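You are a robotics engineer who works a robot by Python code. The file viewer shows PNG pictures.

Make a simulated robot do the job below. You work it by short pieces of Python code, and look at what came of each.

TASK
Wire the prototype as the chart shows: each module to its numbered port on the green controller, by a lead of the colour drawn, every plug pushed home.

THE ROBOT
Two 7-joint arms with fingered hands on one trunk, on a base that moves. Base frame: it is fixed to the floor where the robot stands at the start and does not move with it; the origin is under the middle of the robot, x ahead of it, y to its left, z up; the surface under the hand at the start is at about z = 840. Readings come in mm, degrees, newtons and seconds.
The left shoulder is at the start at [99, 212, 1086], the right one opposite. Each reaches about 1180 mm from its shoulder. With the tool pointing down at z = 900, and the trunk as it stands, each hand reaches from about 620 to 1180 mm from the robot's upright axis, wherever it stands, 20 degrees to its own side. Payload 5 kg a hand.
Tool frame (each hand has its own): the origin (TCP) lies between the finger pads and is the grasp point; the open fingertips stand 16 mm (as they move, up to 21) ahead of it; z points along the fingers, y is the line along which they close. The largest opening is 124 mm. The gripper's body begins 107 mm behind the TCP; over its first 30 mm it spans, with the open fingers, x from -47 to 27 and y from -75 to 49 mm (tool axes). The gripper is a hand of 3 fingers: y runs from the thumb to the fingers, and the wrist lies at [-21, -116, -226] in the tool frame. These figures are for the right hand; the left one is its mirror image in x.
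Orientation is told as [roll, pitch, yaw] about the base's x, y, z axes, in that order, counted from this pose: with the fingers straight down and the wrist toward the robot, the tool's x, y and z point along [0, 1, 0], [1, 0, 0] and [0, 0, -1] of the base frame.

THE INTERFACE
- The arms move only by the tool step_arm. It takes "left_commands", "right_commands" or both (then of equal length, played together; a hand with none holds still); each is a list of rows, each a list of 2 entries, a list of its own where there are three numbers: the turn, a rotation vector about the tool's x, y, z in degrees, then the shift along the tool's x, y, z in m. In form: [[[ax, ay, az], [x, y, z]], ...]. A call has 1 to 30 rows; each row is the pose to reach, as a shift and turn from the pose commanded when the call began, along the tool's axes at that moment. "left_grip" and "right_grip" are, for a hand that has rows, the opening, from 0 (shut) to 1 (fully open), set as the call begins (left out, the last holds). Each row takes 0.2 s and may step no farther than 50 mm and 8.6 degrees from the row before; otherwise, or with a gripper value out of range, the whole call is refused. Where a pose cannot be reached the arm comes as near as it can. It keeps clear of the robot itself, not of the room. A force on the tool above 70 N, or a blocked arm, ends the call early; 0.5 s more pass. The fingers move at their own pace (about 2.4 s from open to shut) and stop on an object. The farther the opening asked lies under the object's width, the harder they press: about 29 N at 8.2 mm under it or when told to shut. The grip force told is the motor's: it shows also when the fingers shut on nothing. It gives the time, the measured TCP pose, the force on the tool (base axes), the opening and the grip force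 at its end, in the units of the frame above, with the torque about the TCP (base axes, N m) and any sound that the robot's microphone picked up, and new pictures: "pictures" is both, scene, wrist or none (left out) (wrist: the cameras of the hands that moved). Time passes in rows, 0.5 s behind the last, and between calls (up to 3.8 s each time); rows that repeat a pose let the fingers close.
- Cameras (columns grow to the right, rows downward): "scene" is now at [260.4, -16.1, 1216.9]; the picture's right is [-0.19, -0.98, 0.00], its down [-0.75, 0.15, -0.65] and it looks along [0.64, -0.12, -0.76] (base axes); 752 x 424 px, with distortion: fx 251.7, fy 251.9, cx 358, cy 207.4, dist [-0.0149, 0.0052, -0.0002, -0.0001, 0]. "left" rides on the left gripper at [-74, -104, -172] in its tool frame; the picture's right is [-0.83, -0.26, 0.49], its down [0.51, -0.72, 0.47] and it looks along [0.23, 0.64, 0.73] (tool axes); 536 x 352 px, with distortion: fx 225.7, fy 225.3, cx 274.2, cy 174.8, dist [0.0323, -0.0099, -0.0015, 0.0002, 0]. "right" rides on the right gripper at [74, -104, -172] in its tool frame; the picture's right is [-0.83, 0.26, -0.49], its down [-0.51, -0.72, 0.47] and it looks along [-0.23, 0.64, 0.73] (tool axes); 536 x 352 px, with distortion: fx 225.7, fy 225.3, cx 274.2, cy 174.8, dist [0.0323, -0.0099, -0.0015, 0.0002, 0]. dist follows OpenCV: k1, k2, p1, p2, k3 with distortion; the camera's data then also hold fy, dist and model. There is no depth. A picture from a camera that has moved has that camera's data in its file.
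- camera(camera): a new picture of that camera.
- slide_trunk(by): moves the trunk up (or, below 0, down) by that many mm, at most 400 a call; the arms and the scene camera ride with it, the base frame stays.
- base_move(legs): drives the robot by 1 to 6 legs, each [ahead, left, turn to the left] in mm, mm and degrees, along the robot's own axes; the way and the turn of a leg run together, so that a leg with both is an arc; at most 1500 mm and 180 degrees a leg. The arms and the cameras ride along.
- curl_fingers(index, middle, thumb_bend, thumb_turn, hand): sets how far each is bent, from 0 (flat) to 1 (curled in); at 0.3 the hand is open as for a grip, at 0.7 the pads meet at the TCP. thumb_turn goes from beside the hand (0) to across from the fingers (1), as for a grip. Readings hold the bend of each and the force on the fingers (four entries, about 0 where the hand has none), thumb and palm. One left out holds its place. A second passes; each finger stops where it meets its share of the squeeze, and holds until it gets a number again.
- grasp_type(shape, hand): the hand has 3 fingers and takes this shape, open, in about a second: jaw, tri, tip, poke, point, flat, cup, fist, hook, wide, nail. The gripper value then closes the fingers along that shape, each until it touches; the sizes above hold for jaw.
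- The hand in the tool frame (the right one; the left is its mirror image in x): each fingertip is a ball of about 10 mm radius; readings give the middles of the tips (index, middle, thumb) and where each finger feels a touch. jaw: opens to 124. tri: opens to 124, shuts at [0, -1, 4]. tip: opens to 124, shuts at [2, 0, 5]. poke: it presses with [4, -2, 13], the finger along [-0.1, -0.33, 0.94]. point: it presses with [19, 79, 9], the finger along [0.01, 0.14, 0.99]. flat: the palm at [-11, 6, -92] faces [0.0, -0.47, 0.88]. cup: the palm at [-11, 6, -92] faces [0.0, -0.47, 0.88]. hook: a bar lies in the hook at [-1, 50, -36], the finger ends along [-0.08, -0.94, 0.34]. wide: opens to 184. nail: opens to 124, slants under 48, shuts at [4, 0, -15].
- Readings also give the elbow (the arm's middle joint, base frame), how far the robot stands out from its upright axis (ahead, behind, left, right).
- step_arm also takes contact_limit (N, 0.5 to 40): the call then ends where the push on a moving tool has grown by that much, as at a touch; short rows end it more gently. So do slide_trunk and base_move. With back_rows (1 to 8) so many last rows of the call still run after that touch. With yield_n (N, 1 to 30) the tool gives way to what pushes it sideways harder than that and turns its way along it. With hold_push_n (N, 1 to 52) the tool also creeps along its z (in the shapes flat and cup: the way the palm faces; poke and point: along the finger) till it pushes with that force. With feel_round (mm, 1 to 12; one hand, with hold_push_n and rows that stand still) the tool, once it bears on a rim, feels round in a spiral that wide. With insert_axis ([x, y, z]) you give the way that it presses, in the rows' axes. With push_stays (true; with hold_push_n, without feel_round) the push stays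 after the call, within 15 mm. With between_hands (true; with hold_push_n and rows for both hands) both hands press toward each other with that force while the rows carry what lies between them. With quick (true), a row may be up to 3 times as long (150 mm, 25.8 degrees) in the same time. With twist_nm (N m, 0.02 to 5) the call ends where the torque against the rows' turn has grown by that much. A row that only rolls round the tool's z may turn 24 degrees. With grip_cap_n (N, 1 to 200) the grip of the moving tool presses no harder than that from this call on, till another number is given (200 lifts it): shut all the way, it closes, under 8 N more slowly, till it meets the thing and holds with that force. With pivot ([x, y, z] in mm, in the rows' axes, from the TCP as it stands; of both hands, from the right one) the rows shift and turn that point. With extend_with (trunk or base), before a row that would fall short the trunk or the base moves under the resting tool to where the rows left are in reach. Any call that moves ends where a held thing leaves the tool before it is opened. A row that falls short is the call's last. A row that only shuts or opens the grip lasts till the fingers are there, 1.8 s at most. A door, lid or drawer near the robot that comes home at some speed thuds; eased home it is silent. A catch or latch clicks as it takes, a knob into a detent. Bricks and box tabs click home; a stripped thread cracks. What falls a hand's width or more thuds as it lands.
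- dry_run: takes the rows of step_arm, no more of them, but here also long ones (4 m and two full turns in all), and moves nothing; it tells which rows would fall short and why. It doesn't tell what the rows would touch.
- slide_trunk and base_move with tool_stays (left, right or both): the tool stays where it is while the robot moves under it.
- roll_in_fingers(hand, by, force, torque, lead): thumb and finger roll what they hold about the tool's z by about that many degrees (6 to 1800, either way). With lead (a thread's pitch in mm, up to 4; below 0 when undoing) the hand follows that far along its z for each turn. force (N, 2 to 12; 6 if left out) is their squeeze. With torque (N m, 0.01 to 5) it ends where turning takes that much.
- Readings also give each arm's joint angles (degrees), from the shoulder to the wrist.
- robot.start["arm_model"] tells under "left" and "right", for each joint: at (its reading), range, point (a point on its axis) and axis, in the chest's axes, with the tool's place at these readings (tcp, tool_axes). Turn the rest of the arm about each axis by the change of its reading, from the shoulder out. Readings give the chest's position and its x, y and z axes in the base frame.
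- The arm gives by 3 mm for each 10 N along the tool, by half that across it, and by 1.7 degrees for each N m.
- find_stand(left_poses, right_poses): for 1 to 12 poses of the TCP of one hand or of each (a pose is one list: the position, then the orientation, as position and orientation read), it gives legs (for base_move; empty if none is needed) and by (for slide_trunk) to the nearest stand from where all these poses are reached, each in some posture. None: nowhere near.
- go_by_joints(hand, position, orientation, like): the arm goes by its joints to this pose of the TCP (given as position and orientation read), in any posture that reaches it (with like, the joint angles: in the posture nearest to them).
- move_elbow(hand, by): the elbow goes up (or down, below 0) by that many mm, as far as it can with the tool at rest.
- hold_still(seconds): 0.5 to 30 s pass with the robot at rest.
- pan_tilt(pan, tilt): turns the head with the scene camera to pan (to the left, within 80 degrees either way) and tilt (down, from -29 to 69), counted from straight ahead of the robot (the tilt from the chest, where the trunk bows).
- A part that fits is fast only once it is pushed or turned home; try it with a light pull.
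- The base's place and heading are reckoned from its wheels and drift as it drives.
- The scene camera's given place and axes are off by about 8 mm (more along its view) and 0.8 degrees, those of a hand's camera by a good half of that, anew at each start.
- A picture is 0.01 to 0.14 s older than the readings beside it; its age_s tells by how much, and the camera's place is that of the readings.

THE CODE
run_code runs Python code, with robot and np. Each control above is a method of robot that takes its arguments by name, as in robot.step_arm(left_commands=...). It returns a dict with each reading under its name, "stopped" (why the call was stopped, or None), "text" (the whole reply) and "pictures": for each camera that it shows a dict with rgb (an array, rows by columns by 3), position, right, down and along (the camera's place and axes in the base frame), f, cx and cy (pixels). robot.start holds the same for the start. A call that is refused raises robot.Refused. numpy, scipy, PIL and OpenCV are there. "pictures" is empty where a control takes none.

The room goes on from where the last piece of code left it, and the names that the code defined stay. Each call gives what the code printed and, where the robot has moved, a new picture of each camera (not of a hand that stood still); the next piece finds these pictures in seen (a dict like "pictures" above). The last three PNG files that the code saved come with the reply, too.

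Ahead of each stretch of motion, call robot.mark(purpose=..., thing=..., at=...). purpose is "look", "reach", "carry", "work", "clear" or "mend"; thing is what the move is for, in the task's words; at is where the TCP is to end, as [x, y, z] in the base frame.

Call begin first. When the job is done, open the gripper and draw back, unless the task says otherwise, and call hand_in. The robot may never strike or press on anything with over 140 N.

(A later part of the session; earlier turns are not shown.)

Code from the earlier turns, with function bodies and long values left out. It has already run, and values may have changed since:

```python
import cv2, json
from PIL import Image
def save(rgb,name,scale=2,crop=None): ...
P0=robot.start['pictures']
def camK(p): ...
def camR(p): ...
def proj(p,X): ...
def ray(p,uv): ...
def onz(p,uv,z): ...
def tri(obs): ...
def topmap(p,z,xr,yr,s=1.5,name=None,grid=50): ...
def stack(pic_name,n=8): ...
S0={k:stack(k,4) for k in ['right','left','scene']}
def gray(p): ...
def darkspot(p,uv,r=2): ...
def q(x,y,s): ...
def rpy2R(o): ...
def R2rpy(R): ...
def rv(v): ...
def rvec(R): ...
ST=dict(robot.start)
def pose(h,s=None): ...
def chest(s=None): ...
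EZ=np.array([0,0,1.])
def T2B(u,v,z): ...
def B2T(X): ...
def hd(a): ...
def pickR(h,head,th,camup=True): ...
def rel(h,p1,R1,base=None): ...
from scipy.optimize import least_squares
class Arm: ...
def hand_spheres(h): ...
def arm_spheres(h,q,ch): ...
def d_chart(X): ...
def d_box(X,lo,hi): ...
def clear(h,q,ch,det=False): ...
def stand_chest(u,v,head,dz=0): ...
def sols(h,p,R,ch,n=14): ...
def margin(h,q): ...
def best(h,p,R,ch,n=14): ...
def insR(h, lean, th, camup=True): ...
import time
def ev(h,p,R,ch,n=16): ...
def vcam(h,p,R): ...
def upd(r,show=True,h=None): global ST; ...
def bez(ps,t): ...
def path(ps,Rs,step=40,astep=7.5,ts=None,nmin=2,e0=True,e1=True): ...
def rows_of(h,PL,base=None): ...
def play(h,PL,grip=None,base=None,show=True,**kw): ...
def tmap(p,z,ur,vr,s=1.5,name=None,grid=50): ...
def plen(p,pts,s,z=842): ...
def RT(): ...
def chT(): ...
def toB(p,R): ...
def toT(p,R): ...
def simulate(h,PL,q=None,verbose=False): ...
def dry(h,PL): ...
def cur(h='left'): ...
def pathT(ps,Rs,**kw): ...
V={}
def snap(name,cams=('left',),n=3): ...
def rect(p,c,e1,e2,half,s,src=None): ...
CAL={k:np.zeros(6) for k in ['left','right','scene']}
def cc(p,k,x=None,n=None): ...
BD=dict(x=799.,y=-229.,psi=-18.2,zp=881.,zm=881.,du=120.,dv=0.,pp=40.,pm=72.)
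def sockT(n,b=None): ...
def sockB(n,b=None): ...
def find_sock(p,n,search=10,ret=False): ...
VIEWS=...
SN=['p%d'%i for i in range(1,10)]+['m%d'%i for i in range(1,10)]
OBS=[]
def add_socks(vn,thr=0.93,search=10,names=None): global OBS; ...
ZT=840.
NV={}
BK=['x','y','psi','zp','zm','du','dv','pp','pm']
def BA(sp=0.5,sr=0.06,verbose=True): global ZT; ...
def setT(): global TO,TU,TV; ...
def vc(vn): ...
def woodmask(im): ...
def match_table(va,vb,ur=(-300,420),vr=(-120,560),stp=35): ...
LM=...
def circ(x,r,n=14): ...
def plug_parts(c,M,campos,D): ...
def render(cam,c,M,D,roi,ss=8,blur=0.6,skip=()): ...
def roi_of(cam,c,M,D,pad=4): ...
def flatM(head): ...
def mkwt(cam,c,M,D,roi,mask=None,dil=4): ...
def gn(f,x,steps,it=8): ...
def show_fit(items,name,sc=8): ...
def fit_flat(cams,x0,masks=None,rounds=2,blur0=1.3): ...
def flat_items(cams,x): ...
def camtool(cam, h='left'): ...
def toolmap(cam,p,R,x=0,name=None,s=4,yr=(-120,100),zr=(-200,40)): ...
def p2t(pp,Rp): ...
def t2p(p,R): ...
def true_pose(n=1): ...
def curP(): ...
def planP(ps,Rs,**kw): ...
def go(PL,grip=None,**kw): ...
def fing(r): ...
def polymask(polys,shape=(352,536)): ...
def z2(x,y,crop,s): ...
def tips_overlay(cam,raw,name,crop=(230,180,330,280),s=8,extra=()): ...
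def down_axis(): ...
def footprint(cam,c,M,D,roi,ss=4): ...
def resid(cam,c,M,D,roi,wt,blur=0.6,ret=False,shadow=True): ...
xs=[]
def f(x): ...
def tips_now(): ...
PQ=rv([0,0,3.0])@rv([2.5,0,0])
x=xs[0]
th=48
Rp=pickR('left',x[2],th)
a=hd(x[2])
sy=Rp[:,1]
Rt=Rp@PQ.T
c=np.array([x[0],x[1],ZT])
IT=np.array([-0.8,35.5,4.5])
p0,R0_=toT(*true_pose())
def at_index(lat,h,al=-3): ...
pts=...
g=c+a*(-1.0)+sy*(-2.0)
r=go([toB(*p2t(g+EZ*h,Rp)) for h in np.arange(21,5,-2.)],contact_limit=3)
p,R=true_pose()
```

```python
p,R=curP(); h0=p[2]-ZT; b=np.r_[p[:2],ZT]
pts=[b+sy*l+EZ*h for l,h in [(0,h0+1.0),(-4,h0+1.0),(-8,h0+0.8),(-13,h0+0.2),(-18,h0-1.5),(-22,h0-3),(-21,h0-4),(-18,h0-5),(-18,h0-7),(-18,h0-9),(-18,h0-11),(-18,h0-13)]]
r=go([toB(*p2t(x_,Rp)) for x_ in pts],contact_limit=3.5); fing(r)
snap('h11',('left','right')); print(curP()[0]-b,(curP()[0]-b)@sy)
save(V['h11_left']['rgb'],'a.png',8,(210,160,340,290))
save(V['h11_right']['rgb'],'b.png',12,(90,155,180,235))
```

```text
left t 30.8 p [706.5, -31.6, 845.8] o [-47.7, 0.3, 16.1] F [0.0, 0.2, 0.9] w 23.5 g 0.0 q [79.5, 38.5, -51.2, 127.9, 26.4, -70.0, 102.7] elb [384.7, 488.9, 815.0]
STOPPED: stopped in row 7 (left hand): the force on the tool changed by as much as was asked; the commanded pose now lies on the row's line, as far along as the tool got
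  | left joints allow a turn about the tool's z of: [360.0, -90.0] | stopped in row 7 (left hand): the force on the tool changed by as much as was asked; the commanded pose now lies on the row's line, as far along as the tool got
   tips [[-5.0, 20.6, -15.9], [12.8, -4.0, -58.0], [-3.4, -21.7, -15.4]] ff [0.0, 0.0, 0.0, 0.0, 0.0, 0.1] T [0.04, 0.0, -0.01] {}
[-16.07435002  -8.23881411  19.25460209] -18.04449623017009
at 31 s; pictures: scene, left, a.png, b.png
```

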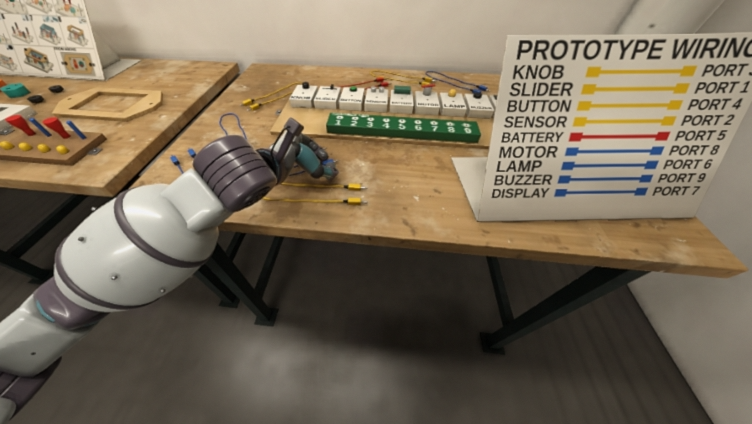

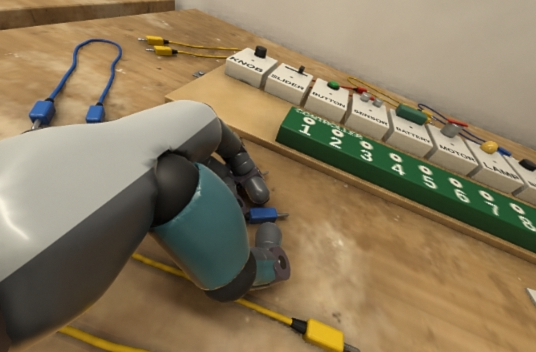

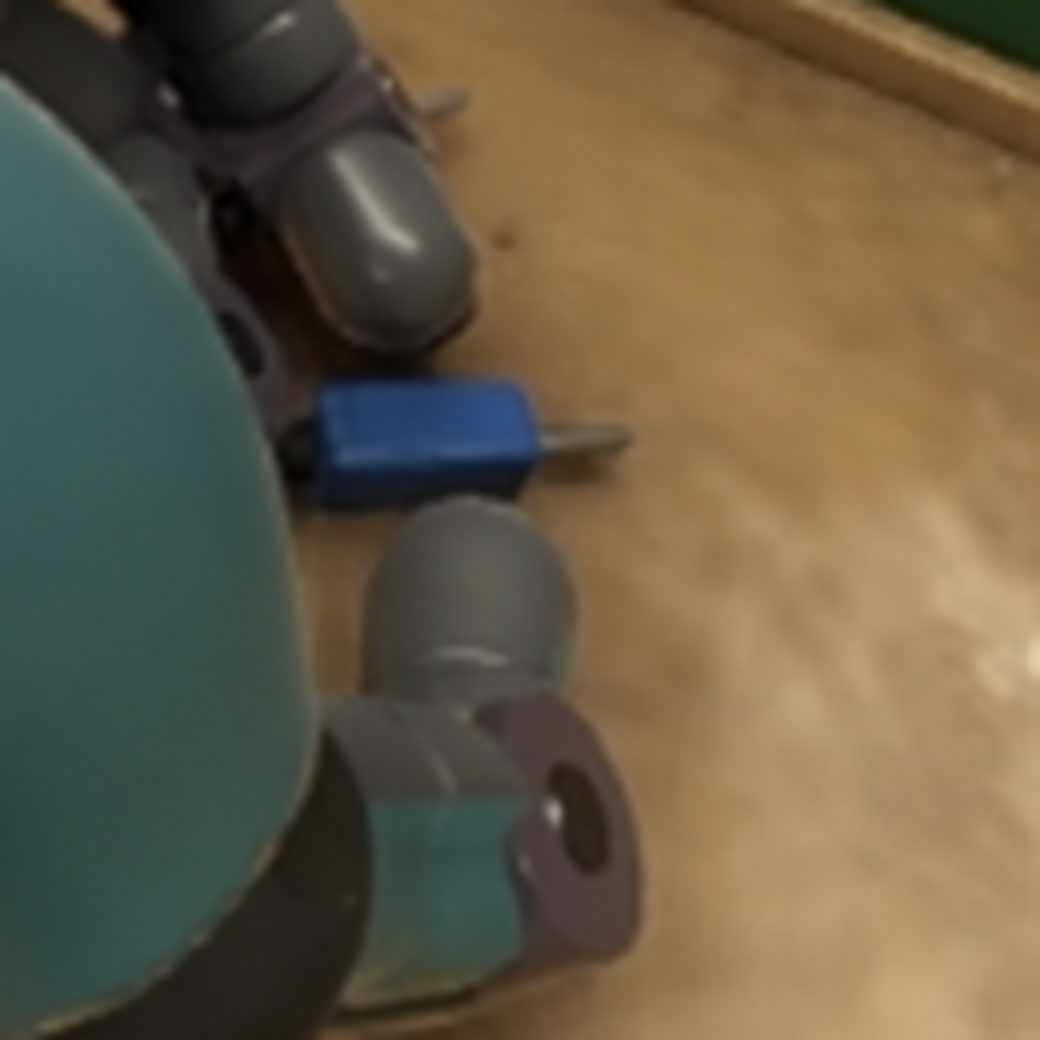

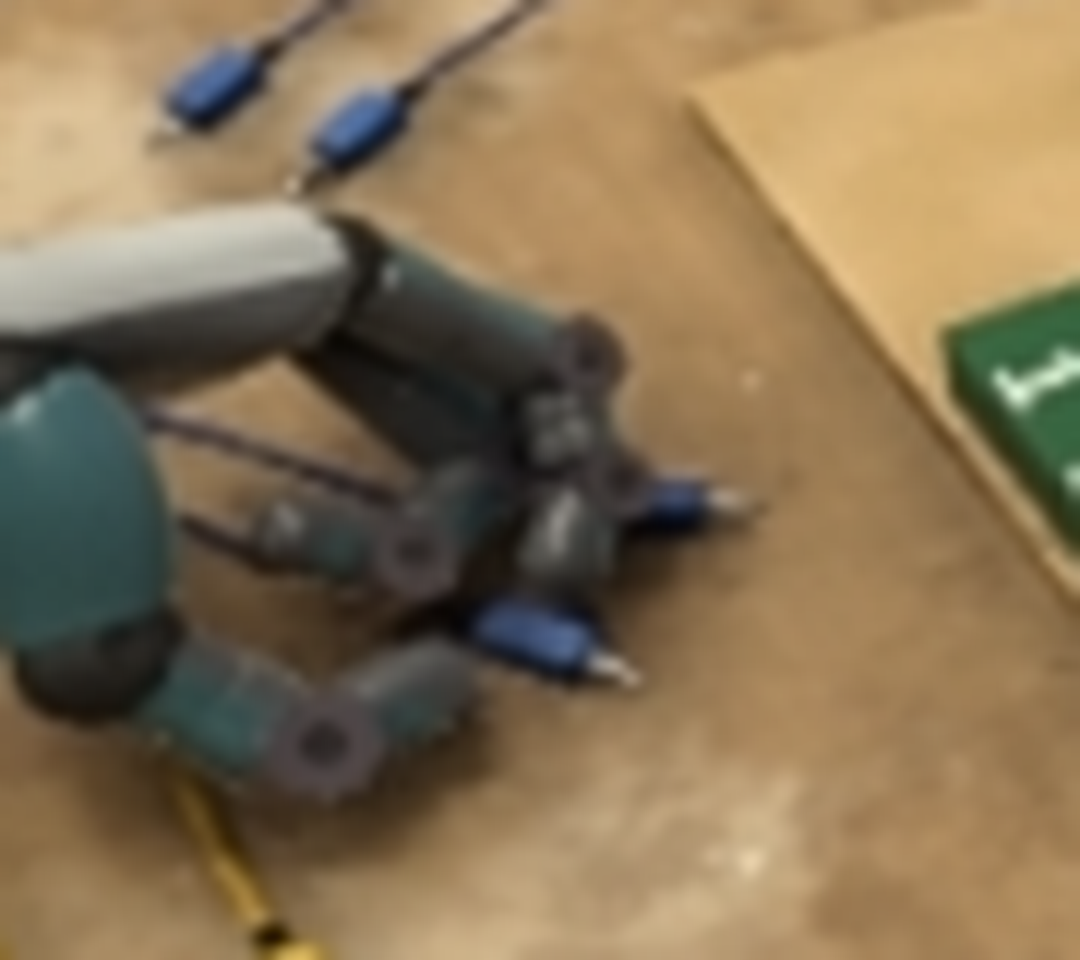

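```python
cam=cc(V['h11_left'],'left',None,NV['l3']); cr=(210,160)
c0=B2T(onz(cam,z2(425,435,cr,8),ZT+7))[0]
mk=polymask([[z2(*a_,cr,8) for a_ in [(150,150),(480,150),(480,320),(420,372),(310,372),(300,420),(270,470),(300,520),(390,520),(440,497),(520,497),(580,600),(580,800),(150,800)]]])
x1,e=fit_flat([cam],[c0[0],c0[1],-58],[mk]); print(x1,e)
camr=cc(V['h11_right'],'right',None,NV['r1'])
print('nb pin tip',B2T(onz(cam,z2(467,97,cr,8),ZT+5.5)),B2T(onz(camr,z2(757,506,(90,155),12),ZT+5.5)),'pin base',B2T(onz(cam,z2(420,112,cr,8),ZT+5.5)),'cable',B2T(onz(camr,[z2(150,410,(90,155),12),z2(385,500,(90,155),12)],ZT+2)))
p,R=toT(*true_pose())
for nm,t in [('index',ST['left_fingertips'][0]),('thumb',ST['left_fingertips'][2]),('DIP',[-5,40,-25]),('IP',[-2,-48,-28])]: X=p+R@np.array(t); print(nm,X.round(1),'lat',((X-np.r_[x1[:2],0])@sy).round(1),'al',((X-np.r_[x1[:2],0])@a).round(1))
show_fit(flat_items([cam],x1)+flat_items([camr],x1),'a.png')
```

```text
[-144.09430613  166.05737871  -57.9616972 ] 9.861989334250136
nb pin tip [[-85.141884   180.21989226 846.76474062]] [[-93.18438079 183.6910733  846.76474062]] pin base [[-91.88215624 184.99529331 846.76474062]] cable [[-192.70010999  288.60572449  843.26474062]
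 [-160.58909602  232.66817673  843.26474062]]
index [-137.5  175.6  861.4] lat 10.5 al -5.0
thumb [-173.1  152.7  860. ] lat -31.8 al -2.8
DIP [-125.   191.9  867.4] lat 29.4 al -13.0
IP [-200.7  146.7  867.6] lat -58.7 al -11.3
at 31 s; pictures: a.png
```

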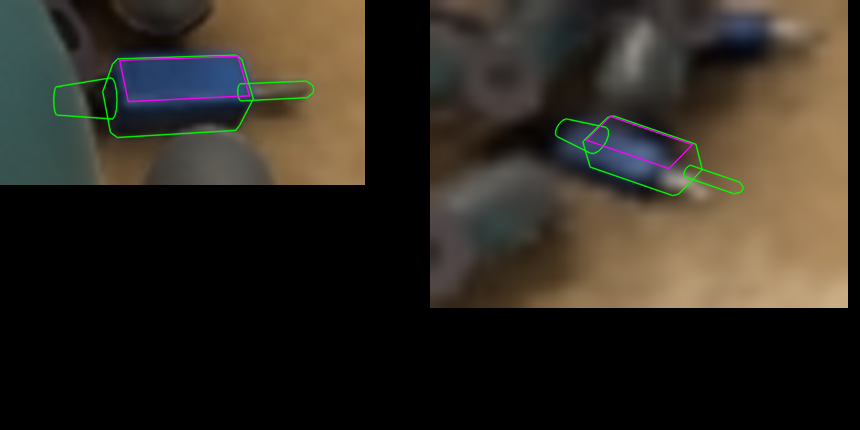

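```python
def localize(raw,k,names=None,thr=0.93,search=8,sp=0.8,sr=0.1,verbose=True):
    n=np.zeros(6)
    for it in range(2):
        cam=cc(raw,k,None,n); ob=[]
        for nm in (names or SN):
            if nm=='p2' and not names: continue
            f=find_sock(cam,nm,search if it==0 else 4)
            if f and f[1]>thr: ob.append((nm,f[0]))
        if not ob: 
            if verbose: print('no sockets'); 
            return cc(raw,k)
        X=np.array([sockB(o[0]) for o in ob]); U=np.array([o[1] for o in ob])
        fn=lambda n:np.r_[(proj(cc(raw,k,None,n),X)-U).ravel()/0.1,n/np.r_[sp,sp,sp,sr,sr,sr]]
        n=least_squares(fn,n,loss='soft_l1',f_scale=2).x
    cam=cc(raw,k,None,n); cam['n']=n
    if verbose: print(k,[o[0] for o in ob],'n',n.round(2),'rms',np.sqrt(((proj(cam,X)-U)**2).mean()).round(2))
    return cam
for nm in ['h1','h2','h4','h5','h7','h8','h9','h10','h11']:
    print(nm,V[nm+'_right']['position'],V[nm+'_right']['along']); localize(V[nm+'_right'],'right'); localize(V[nm+'_left'],'left')
```

```text
h1 [ 468.3 -476.2 1428.1] [ 0.7314  0.2325 -0.6411]
right ['p1', 'p3', 'p4', 'p5', 'p6', 'p7', 'p8', 'p9', 'm1', 'm2', 'm3', 'm4', 'm5', 'm6', 'm7'] n [-0.39  0.68  0.21 -0.11  0.1  -0.02] rms 0.07
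left ['p1', 'p3', 'p4', 'p5', 'p6', 'p7', 'p8', 'p9', 'm1', 'm2', 'm3', 'm4', 'm6'] n [-0.17 -0.13  0.2   0.02 -0.01  0.02] rms 0.02
h2 [ 469.3 -476.7 1427.8] [ 0.7299  0.2306 -0.6434]
right ['p1', 'p3', 'p4', 'p5', 'p6', 'p7', 'p8', 'p9', 'm1', 'm2', 'm3', 'm4', 'm5', 'm6', 'm7'] n [-0.29  0.48 -0.04  0.04  0.03 -0.1 ] rms 0.08
left ['p1', 'p3', 'p4', 'p5', 'p6', 'p7', 'm1', 'm2', 'm3', 'm4', 'm7'] n [ 0.37  0.64 -0.13 -0.03 -0.02  0.05] rms 0.04
h4 [ 467.2 -477.7 1427.3] [ 0.7312  0.2293 -0.6425]
right ['p1', 'p3', 'p4', 'p5', 'p6', 'p7', 'p8', 'p9', 'm1', 'm2', 'm3', 'm4', 'm5', 'm6', 'm7'] n [-1.01 -0.33  0.11  0.09 -0.01  0.  ] rms 0.07
left ['p1', 'p3', 'p4', 'p5', 'p6', 'p7', 'm1', 'm2', 'm3', 'm4', 'm7'] n [-0.09  0.34 -0.77  0.04  0.05  0.02] rms 0.03
h5 [ 467.4 -476.9 1429.3] [ 0.7294  0.2321 -0.6435]
right ['p1', 'p3', 'p4', 'p5', 'p6', 'p7', 'p8', 'p9', 'm1', 'm2', 'm3', 'm4', 'm5', 'm6', 'm7'] n [-0.26  0.33  1.19  0.01  0.16 -0.06] rms 0.08
left ['p1', 'p3', 'p4', 'p5', 'p6', 'p7', 'p8', 'p9', 'm1', 'm2', 'm3', 'm4', 'm5', 'm6', 'm7', 'm8'] n [ 0.62  0.34 -0.46  0.    0.02  0.09] rms 0.04
h7 [ 467.4 -476.9 1429.4] [ 0.7294  0.2322 -0.6435]
right ['p1', 'p3', 'p4', 'p5', 'p6', 'p7', 'p8', 'p9', 'm1', 'm2', 'm3', 'm4', 'm5', 'm6', 'm7'] n [-0.39  0.25  1.38  0.    0.16 -0.05] rms 0.08
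left ['p1', 'p3', 'p4', 'p5', 'p6', 'p7', 'p8', 'm1', 'm2', 'm3', 'm4', 'm6', 'm7'] n [-0.32 -0.65 -0.08  0.03 -0.02 -0.02] rms 0.04
h8 [ 467.4 -476.9 1429.3] [ 0.7294  0.2321 -0.6436]
right ['p1', 'p3', 'p4', 'p5', 'p6', 'p7', 'p8', 'p9', 'm1', 'm2', 'm3', 'm4', 'm5', 'm6', 'm7'] n [-0.29  0.29  1.3   0.01  0.16 -0.06] rms 0.08
left ['p1', 'p3', 'p4', 'p5', 'p6', 'p7', 'p8', 'm1', 'm2', 'm3', 'm4', 'm5', 'm6', 'm7'] n [-0.91 -0.1  -1.18 -0.01 -0.08  0.04] rms 0.04
h9 [ 467.5 -476.8 1429.4] [ 0.7294  0.232  -0.6435]
right ['p1', 'p3', 'p4', 'p5', 'p6', 'p7', 'p8', 'p9', 'm1', 'm2', 'm3', 'm4', 'm5', 'm6', 'm7'] n [-0.33  0.31  1.44  0.    0.16 -0.05] rms 0.07
left ['p1', 'p3', 'p4', 'p5', 'p6', 'p7', 'm1', 'm2', 'm3', 'm4'] n [-0.12  0.48 -0.62 -0.04 -0.02  0.02] rms 0.04
h10 [ 467.2 -476.9 1429.4] [ 0.7294  0.2321 -0.6435]
right ['p1', 'p3', 'p4', 'p5', 'p6', 'p7', 'p8', 'p9', 'm1', 'm2', 'm3', 'm4', 'm5', 'm6', 'm7'] n [-0.35  0.29  1.39  0.01  0.16 -0.06] rms 0.08
left ['p1', 'p3', 'p4', 'p5', 'p6', 'p7', 'm4'] n [-0.15  0.16 -0.5   0.03 -0.04  0.  ] rms 0.03
h11 [ 467.1 -476.9 1429.4] [ 0.7295  0.2321 -0.6434]
right ['p1', 'p3', 'p4', 'p5', 'p6', 'p7', 'p8', 'p9', 'm1', 'm2', 'm3', 'm4', 'm5', 'm6', 'm7'] n [-0.39  0.22  1.31  0.01  0.17 -0.06] rms 0.08
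left ['p1', 'p3', 'p4', 'p5', 'p6', 'p7', 'p8'] n [-0.2   0.82 -0.39 -0.08  0.05  0.07] rms 0.03
at 31 s; pictures: none, as the robot has not moved
```

```python
cl=localize(V['h11_left'],'left',verbose=False); crr=localize(V['h11_right'],'right',verbose=False); crR=(90,155)
for nm,a_,b_ in [('pin tip',(634,436),(640,683)),('pin base',(540,441),(588,657)),('nb pin tip',(468,97),(760,506))]:
    X,e=tri([(cl,z2(*a_,cr,8)),(crr,z2(*b_,crR,12))]); print(nm,(B2T(X)-[0,0,ZT]).round(1),e)
cl9=localize(V['h9_left'],'left',verbose=False); cr9=localize(V['h9_right'],'right',verbose=False)
X,e=tri([(cl9,z2(709,607,cr,8)),(cr9,z2(660,656,crR,12))]); print('h9 pin tip',(B2T(X)-[0,0,ZT]).round(1),e)
show_fit(flat_items([cl9],xs[0])+flat_items([cr9],xs[0])+flat_items([cl],x1)+flat_items([crr],x1),'a.png')
print(V['h11_left']['rgb'].shape, cl['position'], B2T(cl['position']))
```

```text
pin tip [-133.2  142.1    7.2] [array([0. , 0.3]), array([ 0. , -0.1])]
pin base [-140.4  152.9    9.4] [array([-0.1, -0.7]), array([-0.1,  0.2])]
nb pin tip [-90.2 178.9   8.6] [array([-0.1, -0.5]), array([-0. ,  0.2])]
h9 pin tip [-125.8  148.3    6.6] [array([0. , 0.7]), array([ 0.1, -0.2])]
(352, 536, 3) [ 590.49257201   11.0969561  1015.17652706] [-274.23478848  164.12037295 1015.17652706]
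at 31 s; pictures: a.png
```

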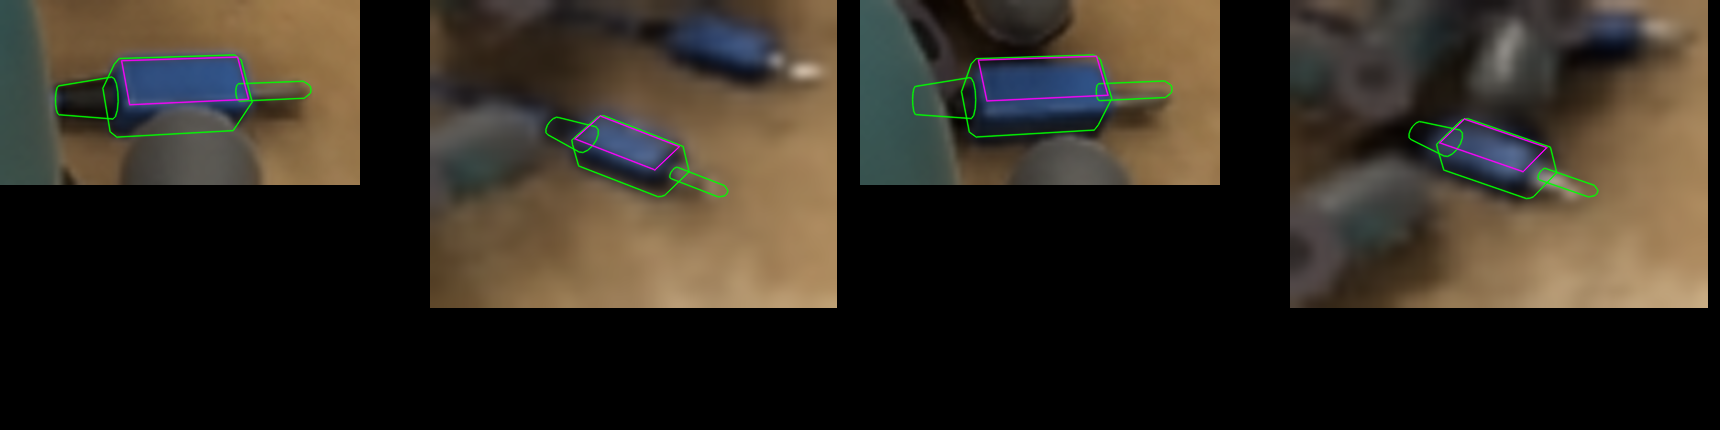

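```python
def est_pose(raw=None,names=None,verbose=False):
    """tool pose (table frame) from the hand camera located against the sockets, blended with the reading"""
    raw=raw or robot.camera(camera='left')['pictures']['left']
    cam=localize(raw,'left',names,verbose=verbose,sp=0.6,sr=0.08); n=cam.get('n',np.zeros(6))
    p,R=camtool(cc(raw,'left',np.zeros(6),n))
    return p,R,cam
xp=np.array([-146.,165.5,-58.]); a=hd(xp[2]); c=np.r_[xp[:2],ZT]
R30=pickR('left',xp[2],30); sy=R30[:,1]; g=c-a*1.0
p,R=curP()
PL=planP([p,g+EZ*21,g+EZ*18.3],[R,R30,R30],ts=[0,.8,1],astep=6); simulate('left',PL)
r=go(PL); fing(r); print(curP()[0]-g)
p,R=curP()
r=go([toB(*p2t(p+sy*l,R)) for l in [0,0,0,0,0,-3,-9,-16,-21,-23]],grip=0,grip_cap_n=5); fing(r)
snap('h12',('left','right')); print(curP()[0]-g)
save(V['h12_left']['rgb'],'a.png',8,(210,160,340,290))
save(V['h12_right']['rgb'],'b.png',12,(90,155,180,235))
```

```text
n 5 q_end [ 90.  33. -57. 125.  29. -89.  98.] elbowT [-545.  538.  854.] err 0.0 margin 18 {'chart': 233, 'table': 30, 'wall': 565, 'mods': 202, 'ctrl': 93, 'self': 239}
left t 32.2 p [716.2, -29.1, 843.0] o [-30.0, -0.5, 18.1] F [0.3, 0.6, -0.2] w 23.5 g 0.0 q [89.9, 33.3, -57.1, 124.5, 29.4, -89.1, 97.4] elb [445.4, 446.6, 854.1]
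  | left joints allow a turn about the tool's z of: [80.0, -70.0]
   tips [[-5.0, 20.6, -15.9], [12.8, -4.0, -58.0], [-3.4, -21.7, -15.4]] ff [0.1, 0.1, 0.0, 0.0, 0.1, 0.1] T [0.07, 0.0, 0.01] {}
[-0.53304216 -0.68871302 18.16091946]
left t 35.6 p [692.5, -34.6, 842.1] o [-29.9, -0.5, 18.1] F [0.1, 0.1, 0.3] w 5.6 g 3.1 q [89.0, 32.9, -57.3, 127.4, 28.4, -91.6, 98.8] elb [442.4, 444.9, 849.7]
  | left joints allow a turn about the tool's z of: [80.0, -70.0]
   tips [[-6.9, 11.5, -14.3], [13.4, -4.3, -65.4], [-3.8, -15.0, -16.6]] ff [2.1, 0.1, 0.0, 0.0, 2.2, 0.0] T [0.0, 0.0, 0.01] {'left_touch': [[0.1, 4.2, -6.9], None, [1.5, -7.8, -8.7]]}
[-20.71726055 -13.42641495  17.33314163]
at 36 s; pictures: scene, left, a.png, b.png
```

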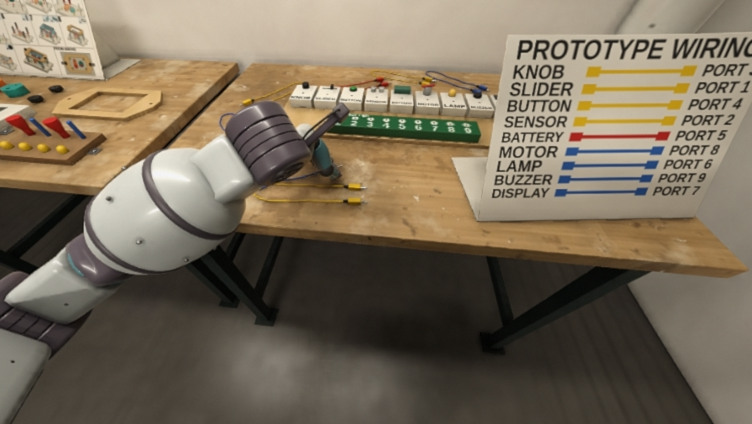

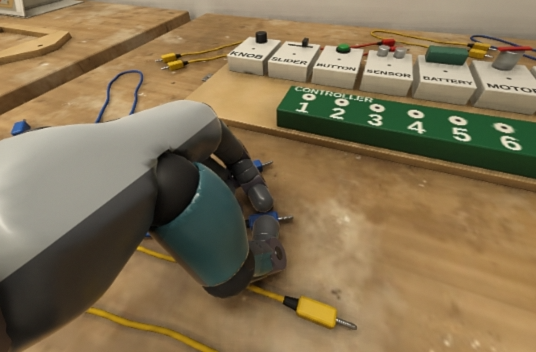

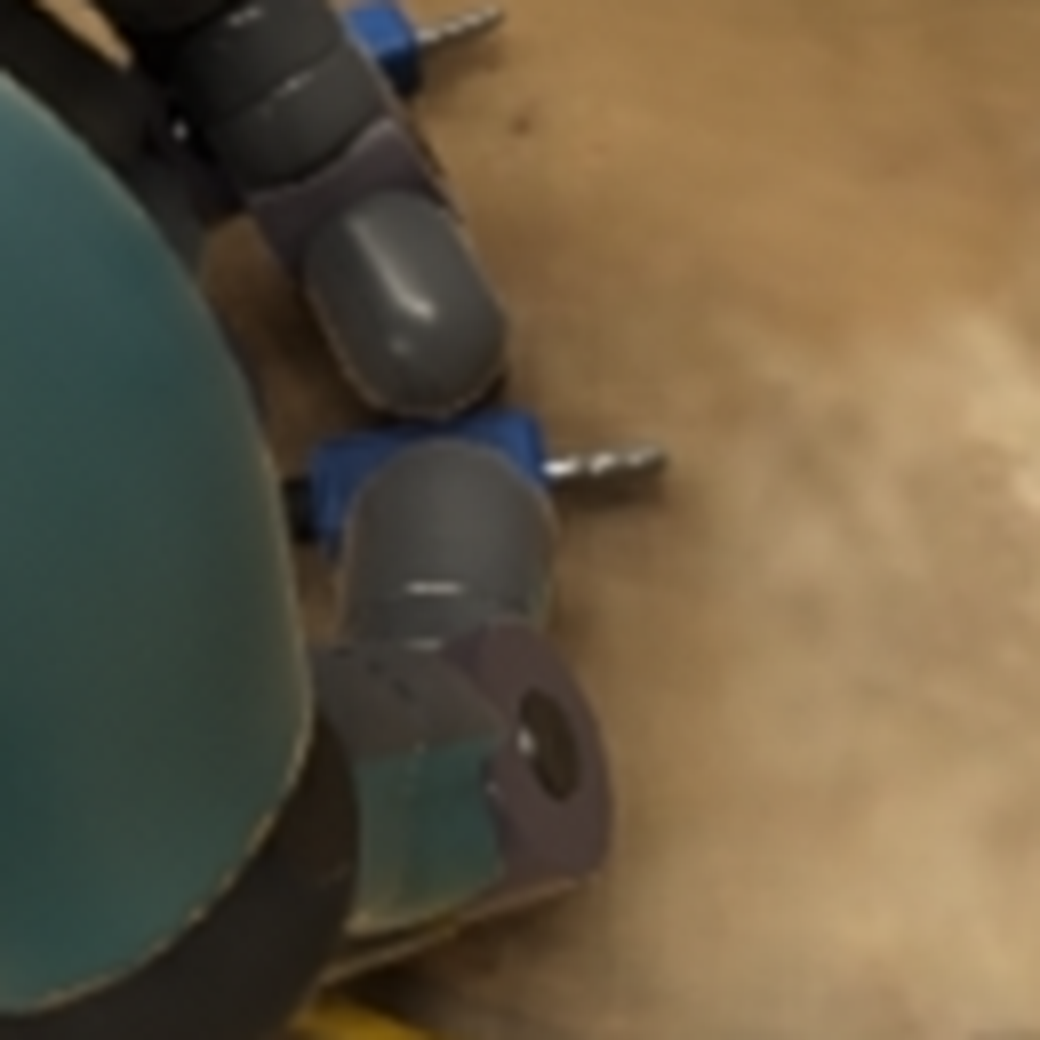

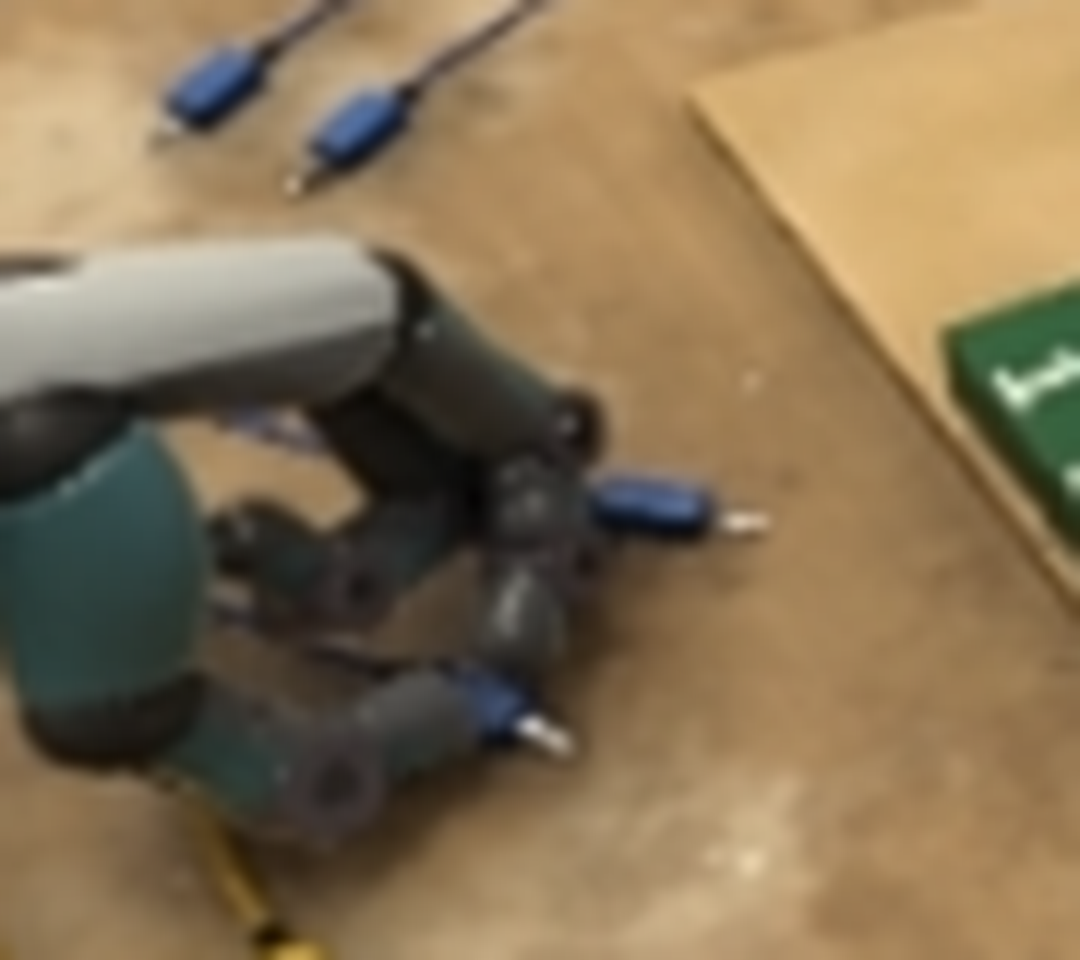

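```python
pB,RB,cl=est_pose(V['h12_left'],verbose=True); crr=localize(V['h12_right'],'right',verbose=False)
X,e=tri([(cl,z2(668,457,cr,8)),(crr,z2(577,750,crR,12))]); tipT=B2T(X); print('tip',(tipT-[0,0,ZT]).round(1),e)
tip1=B2T(onz(cl,z2(668,457,cr,8),ZT+5.5))[0]; print(tip1)
p,R=toT(pB,RB); mid=p+R@np.array([0.8,-1.8,-7.8]); print('mid',mid-[0,0,ZT]); d=tip1-mid; hh=np.degrees(np.arctan2(d[1],d[0])); print(hh,np.linalg.norm(d[:2]))
print('edges',B2T(onz(cl,[z2(325,440,cr,8),z2(530,408,cr,8)],ZT+10.5)))
```

```text
left ['p1', 'p3', 'p4', 'p5', 'p6', 'm1', 'm3', 'm4', 'm5', 'm6'] n [-0.3  -0.08 -0.2   0.   -0.07 -0.01] rms 0.06
tip [-151.3  131.4    6.1] [array([-0. , -0.1]), array([-0.,  0.])]
[-151.04129207  131.39473095  846.76474062]
mid [-167.2683598   153.21462943    8.2511829 ]
-53.362479060526894 27.192383060824195
edges [[-164.79413427  167.15859183  851.76474062]
 [-153.19311757  147.15336478  851.76474062]]
at 36 s; pictures: none, as the robot has not moved
```

```python
ims=[]
for nm in ['h8','h9','h12']:
    st=V[nm+'_st']; raw=V[nm+'_left']; cam=cc(raw,'left'); p,R=camtool(raw); crop=(225,160,305,280); s=7
    im=cv2.resize(np.ascontiguousarray(np.clip(cam['rgb'][crop[1]:crop[3],crop[0]:crop[2]]*1.5,0,255).astype(np.uint8)),None,fx=s,fy=s,interpolation=cv2.INTER_CUBIC)
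    for t in [st['left_fingertips'][0],st['left_fingertips'][2]]:
        X=p+R@np.array(t); uv=(proj(cam,X)[0]-crop[:2]+.5)*s; cv2.circle(im,tuple(uv.astype(int)),int(10*s*cam['f']/((X-cam['position'])@cam['along'])),(0,255,0),1,cv2.LINE_AA)
    for t in st.get('left_touch',[]) if nm=='h12' else []:
        if t is not None:
            uv=(proj(cam,p+R@np.array(t))[0]-crop[:2]+.5)*s; cv2.drawMarker(im,tuple(uv.astype(int)),(255,0,0),cv2.MARKER_CROSS,14,1)
    ims.append(im)
Image.fromarray(np.concatenate(ims,1)).save('a.png')
toolmap(crr,pB,RB,-5,'b.png',7,(-80,80),(-110,30))
print(CAL['left'])
```

```text
[ 1.49217993 -1.69479113  5.77876122 -0.3025342  -0.01343657  0.18743978]
at 36 s; pictures: a.png, b.png
```

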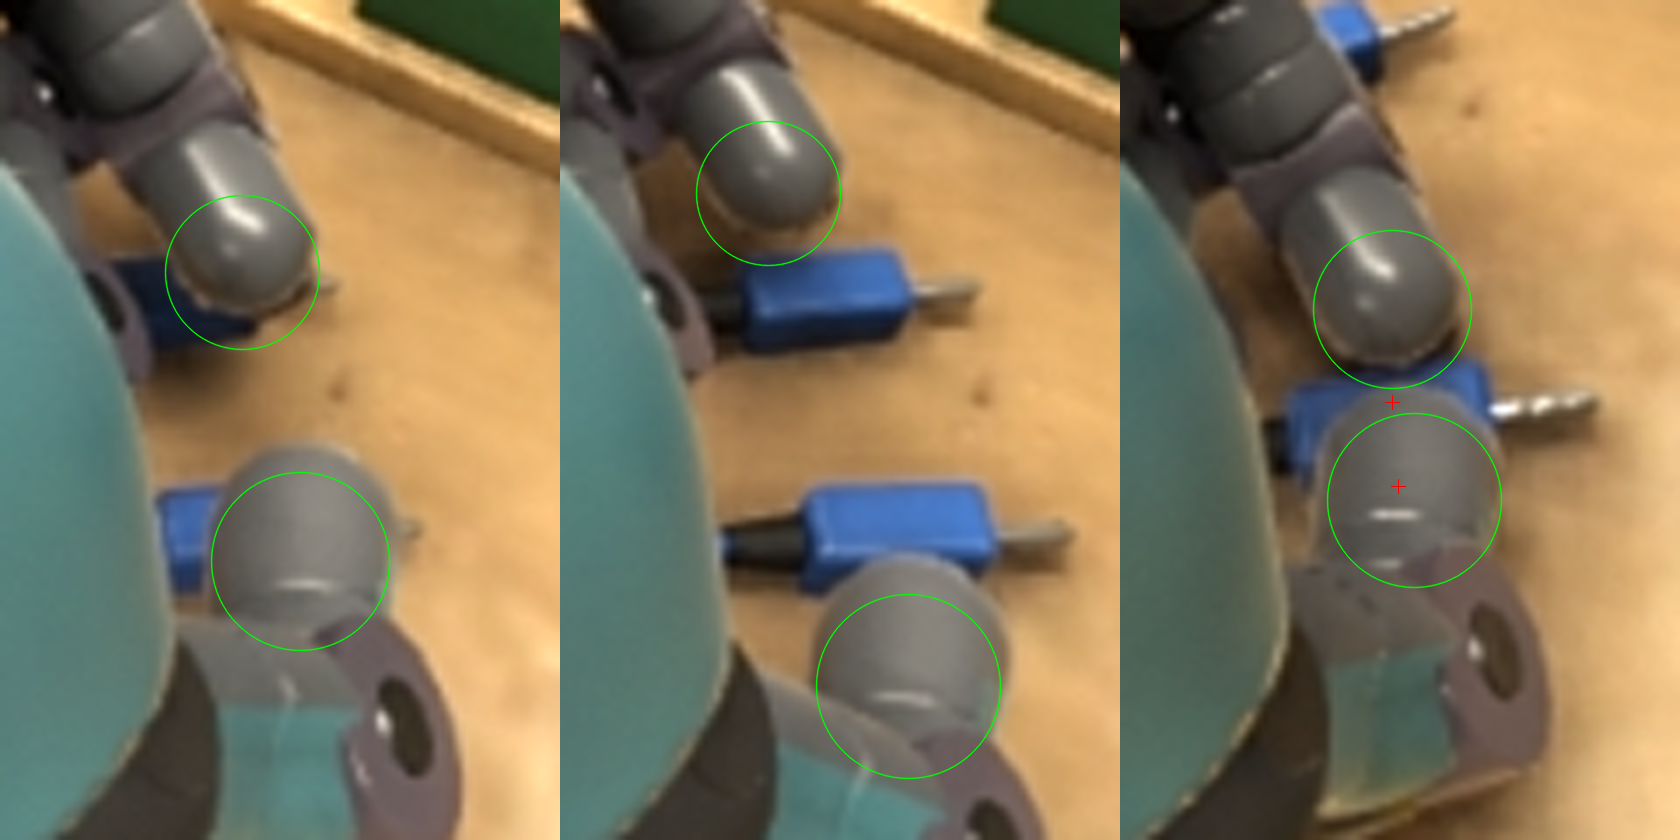

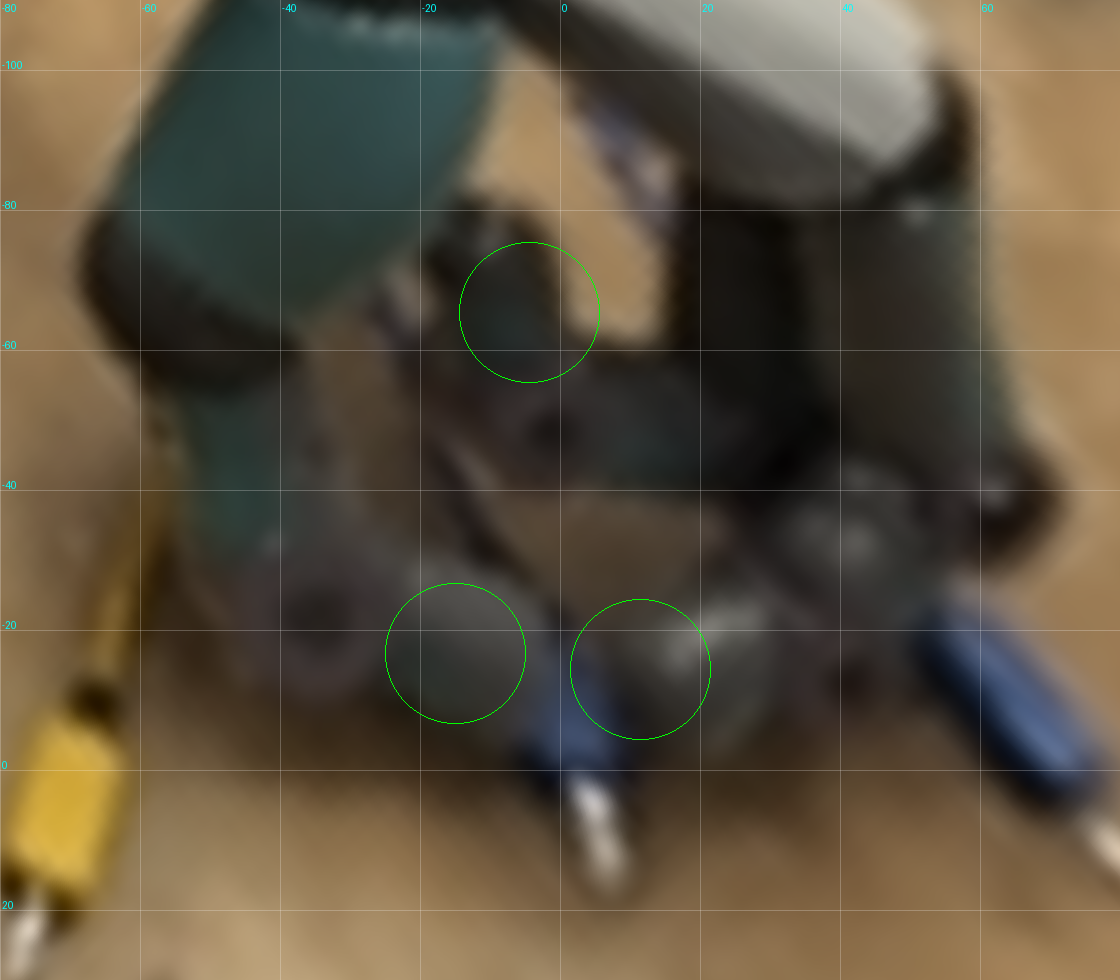

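```python
MNOM=np.array([[-0.829,-0.2626,0.4937],[0.5083,-0.7216,0.4700],[0.2329,0.6406,0.7317]]); U_,_,Vt_=np.linalg.svd(MNOM); MNOM=U_@Vt_; TNOM=np.array([-74,-104,-172.])
def toolcam(p=np.zeros(3),R=np.eye(3),like=None):
    c=dict(like or P0['left']); c['position']=p+R@TNOM; c['right'],c['down'],c['along']=MNOM@R.T; return c
def fuse(raw,st,w=0.4):
    p,R=camtool(raw); pr,Rr=pose('left',st)
    if np.linalg.norm(pr-p)>3.5: return raw
    return toolcam(p+w*(pr-p),R@rv(rvec(R.T@Rr)*0.3),raw)
FT=[]  # (tool point, pixel)
for nm,ui,ut,ox in [('h8',(246,244),(302,537),0),('h9',(771,166),(909,652),560),('h12',(1389,296),(1406,482),1120)]:
    st=V[nm+'_st']; FT.append((st['left_fingertips'][0],z2(ui[0]-ox,ui[1],(225,160),7))); FT.append((st['left_fingertips'][2],z2(ut[0]-ox,ut[1],(225,160),7)))
TOUCH=[('l_h3',V['h3_st']['left_touch'][0],0,1.5),('l_h4',V['h4_st']['left_touch'][0],11,1.5),('l_h4',V['h4_st']['left_touch'][2],11,1.5),('l2',V['h2_st']['left_touch'][0],10.5,1.5),('l_h10',V['h10_st']['left_touch'][0],11,2.5)]
for nm in ['h3','h4','h5','h8','h9','h10','h11','h12']: VIEWS['l_'+nm]=('left',fuse(V[nm+'_left'],V[nm+'_st']))
for vn,nm in [('l1','h1'),('l2','h2'),('l3','h7')]: VIEWS[vn]=('left',fuse(V[nm+'_left'],V[nm+'_st']))
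VIEWS['l0']=('left',fuse(S0['left'],robot.start))
for vn in VIEWS:
    if vn.startswith('l_'): add_socks(vn,0.93,6)
def BA(sp=0.5,sr=0.08,verbose=True):
    global ZT
    vns=list(VIEWS); cams=['left','right','scene']
    byv={vn:[o for o in OBS if o[0]==vn] for vn in vns}; UV={vn:np.array([o[2] for o in byv[vn]]) for vn in vns}
    def unpack(x):
        cal={k:x[6*i:6*i+6] for i,k in enumerate(cams)}; b=dict(zip(BK,x[18:27])); zt=x[27]
        nv={vn:x[28+6*i:34+6*i] for i,vn in enumerate(vns)}; return cal,b,zt,nv
    tc=toolcam()
    def f(x,det=False):
        cal,b,zt,nv=unpack(x); res=[]; dd={}
        C={vn:cc(VIEWS[vn][1],VIEWS[vn][0],cal[VIEWS[vn][0]],nv[vn]) for vn in vns}
        Rb=rv([0,0,b['psi']]); ob=np.array([b['x'],b['y'],0]); SK={n:Rb@sockT(n,b)+ob for n in SN}
        for vn in vns:
            if not byv[vn]: continue
            e=proj(C[vn],np.array([SK[o[1]] for o in byv[vn]]))-UV[vn]
            res.append(e.ravel()/0.15); dd[vn]=np.sqrt((e**2).mean())
        for va,vb,ua,ub in LM:
            e=proj(C[vb],onz(C[va],ua,zt))-ub; res.append(e.ravel()/0.35); dd[va+vb]=np.sqrt((e**2).mean())
        e=proj(cc(tc,'left',cal['left']),np.array([t for t,u in FT]))-np.array([u for t,u in FT]); res.append(e.ravel()/1.5); dd['ft_u'],dd['ft_v']=e.mean(0)
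        for i,(vn,t,hh,sg) in enumerate(TOUCH):
            p,R=camtool(cc(VIEWS[vn][1],'left',np.zeros(6),nv[vn])); e=(p+R@np.array(t))[2]-zt-hh; res.append([e/sg]); dd['touch%d'%i]=e
        for k in cams: res.append(cal[k]/(np.r_[5,5,7,.6,.6,.6] if k=='scene' else np.r_[3,3,4,.35,.35,.35]))
        for vn in vns: res.append(nv[vn]/np.r_[sp,sp,sp,sr,sr,sr]/(1 if VIEWS[vn][0]=='left' else 1.6))
        res.append([(zt-840)/4,(b['pp']-40)/0.01,(b['pm']-72)/0.02,(b['du']-120)/0.05,b['dv']/0.3,(b['zp']-b['zm'])/0.3])
        return dd if det else np.concatenate(res)
    x0=np.r_[np.concatenate([CAL[k] for k in cams]),[BD[k] for k in BK],ZT,np.concatenate([NV.get(v,np.zeros(6)) for v in vns])]
    s=least_squares(f,x0,loss='soft_l1',f_scale=2.0,x_scale='jac',max_nfev=12)
    cal,b,ZT,nv=unpack(s.x); CAL.update({k:v.copy() for k,v in cal.items()}); BD.update({k:float(v) for k,v in b.items()}); NV.update({k:v.copy() for k,v in nv.items()})
    sd=np.sqrt(np.diag(np.linalg.inv(s.jac.T@s.jac))); setT()
    if verbose:
        for i,k in enumerate(cams): print(k,CAL[k].round(2),'+-',sd[6*i:6*i+6].round(2))
        print({k:round(BD[k],2) for i,k in enumerate(BK)},'ZT',round(ZT,2),round(sd[27],2))
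        print({k:round(float(v),2) for k,v in f(s.x,True).items()})
        A=np.array([NV[v] for v in vns if VIEWS[v][0]=='left']); print('left view noise rms',np.sqrt((A**2).mean(0)).round(2))
t0=time.time(); BA(); print(time.time()-t0)
```

```text
left [ 1.5  -1.15  4.98 -0.32 -0.01  0.17] +- [0.47 0.57 0.89 0.05 0.07 0.06]
right [-0.7  -4.67  0.1  -0.31  0.07 -0.18] +- [0.91 0.91 1.1  0.11 0.11 0.11]
scene [ -7.37   0.87 -10.63  -0.17   0.08   0.04] +- [1.23 1.15 1.24 0.14 0.14 0.14]
{'x': 802.53, 'y': -227.98, 'psi': -17.49, 'zp': 878.93, 'zm': 879.17, 'du': 120.02, 'dv': 0.21, 'pp': 40.0, 'pm': 71.99} ZT 841.08 0.59
{'r0': 0.03, 'l0': 0.04, 's0': 0.08, 'r1': 0.05, 'l1': 0.03, 'l2': 0.04, 'l3': 0.04, 'l_h3': 0.03, 'l_h4': 0.04, 'l_h5': 0.04, 'l_h8': 0.04, 'l_h9': 0.03, 'l_h10': 0.03, 'l_h11': 0.03, 'l_h12': 0.06, 'l0r0': 0.15, 'l0l1': 0.12, 'r0l1': 0.14, 'r0r1': 0.13, 'r0s0': 0.11, 'l0s0': 0.11, 'ft_u': -0.01, 'ft_v': 2.52, 'touch0': -0.78, 'touch1': 1.71, 'touch2': 0.86, 'touch3': 0.39, 'touch4': 4.77}
left view noise rms [0.34 0.24 0.22 0.03 0.04 0.03]
1.9759783744812012
at 36 s; pictures: none, as the robot has not moved
```

```python
BA(verbose=False); print(CAL['left'].round(2),ZT)
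def est_pose(raw=None,names=None,verbose=False,st=None):
    raw=raw or robot.camera(camera='left')['pictures']['left']
    raw=fuse(raw,st or ST)
    cam=localize(raw,'left',names,verbose=verbose,sp=0.45,sr=0.07); n=cam.get('n',np.zeros(6))
    p,R=camtool(cc(raw,'left',np.zeros(6),n))
    return p,R,cam
def true_pose(): return est_pose()[:2]
pB,RB,cl=est_pose(V['h12_left'])
tip1=B2T(onz(cl,z2(668,457,cr,8),ZT+5.8))[0]; xp=np.r_[(tip1-27.4*hd(-60))[:2],-60]; print(xp)
p,R=toT(pB,RB); print('plug centre in tool',R.T@(np.r_[xp[:2],ZT+5.8]-p))
PM=np.array([-4.2,0.8,-15.7])
a=hd(xp[2]); c=np.r_[xp[:2],ZT]; Rp=pickR('left',xp[2],44); g=c-a*1.5
p,R=curP(); print(p-g)
robot.mark(purpose='reach',thing='blue lead, first plug',at=T2B(*(g+EZ*12)).round().tolist())
PL=planP([p,g+EZ*17.5,g+EZ*16],[R,R,Rp],ts=[0,.25,1],astep=5)+[toB(*p2t(g+EZ*h,Rp)) for h in np.arange(14,5,-2.)]
r=go(PL,grip=20/124,contact_limit=3.5); fing(r)
snap('h13',('left','right')); print(curP()[0]-g)
save(V['h13_left']['rgb'],'a.png',8,(210,160,340,290))
```

```text
[ 1.61  0.32  2.82 -0.33 -0.    0.18] 841.5108222979866
[-165.09341109  155.29929644  -60.        ]
plug centre in tool [ 2.48856396 -2.15283681 -6.58323061]
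[ 3.79399923 -0.63910844 17.06480362]
left t 37.7 p [690.9, -36.7, 837.7] o [-43.9, 0.6, 16.4] F [0.2, 0.6, 0.2] w 19.4 g 0.0 q [80.4, 37.5, -52.9, 129.3, 25.7, -75.3, 102.7] elb [389.3, 480.0, 816.9]
STOPPED: stopped in row 8 (left hand): the force on the tool changed by as much as was asked; the commanded pose now lies on the row's line, as far along as the tool got
  | left joints allow a turn about the tool's z of: [360.0, -80.0] | stopped in row 8 (left hand): the force on the tool changed by as much as was asked; the commanded pose now lies on the row's line, as far along as the tool got
   tips [[-4.6, 20.2, -14.4], [13.2, -4.0, -57.0], [-2.4, -20.8, -16.5]] ff [0.0, 0.1, 0.0, 0.0, 0.0, 0.0] T [0.02, -0.03, 0.01] {}
[ 0.64196444  0.86197197 10.37342785]
at 38 s; pictures: scene, left, a.png
```

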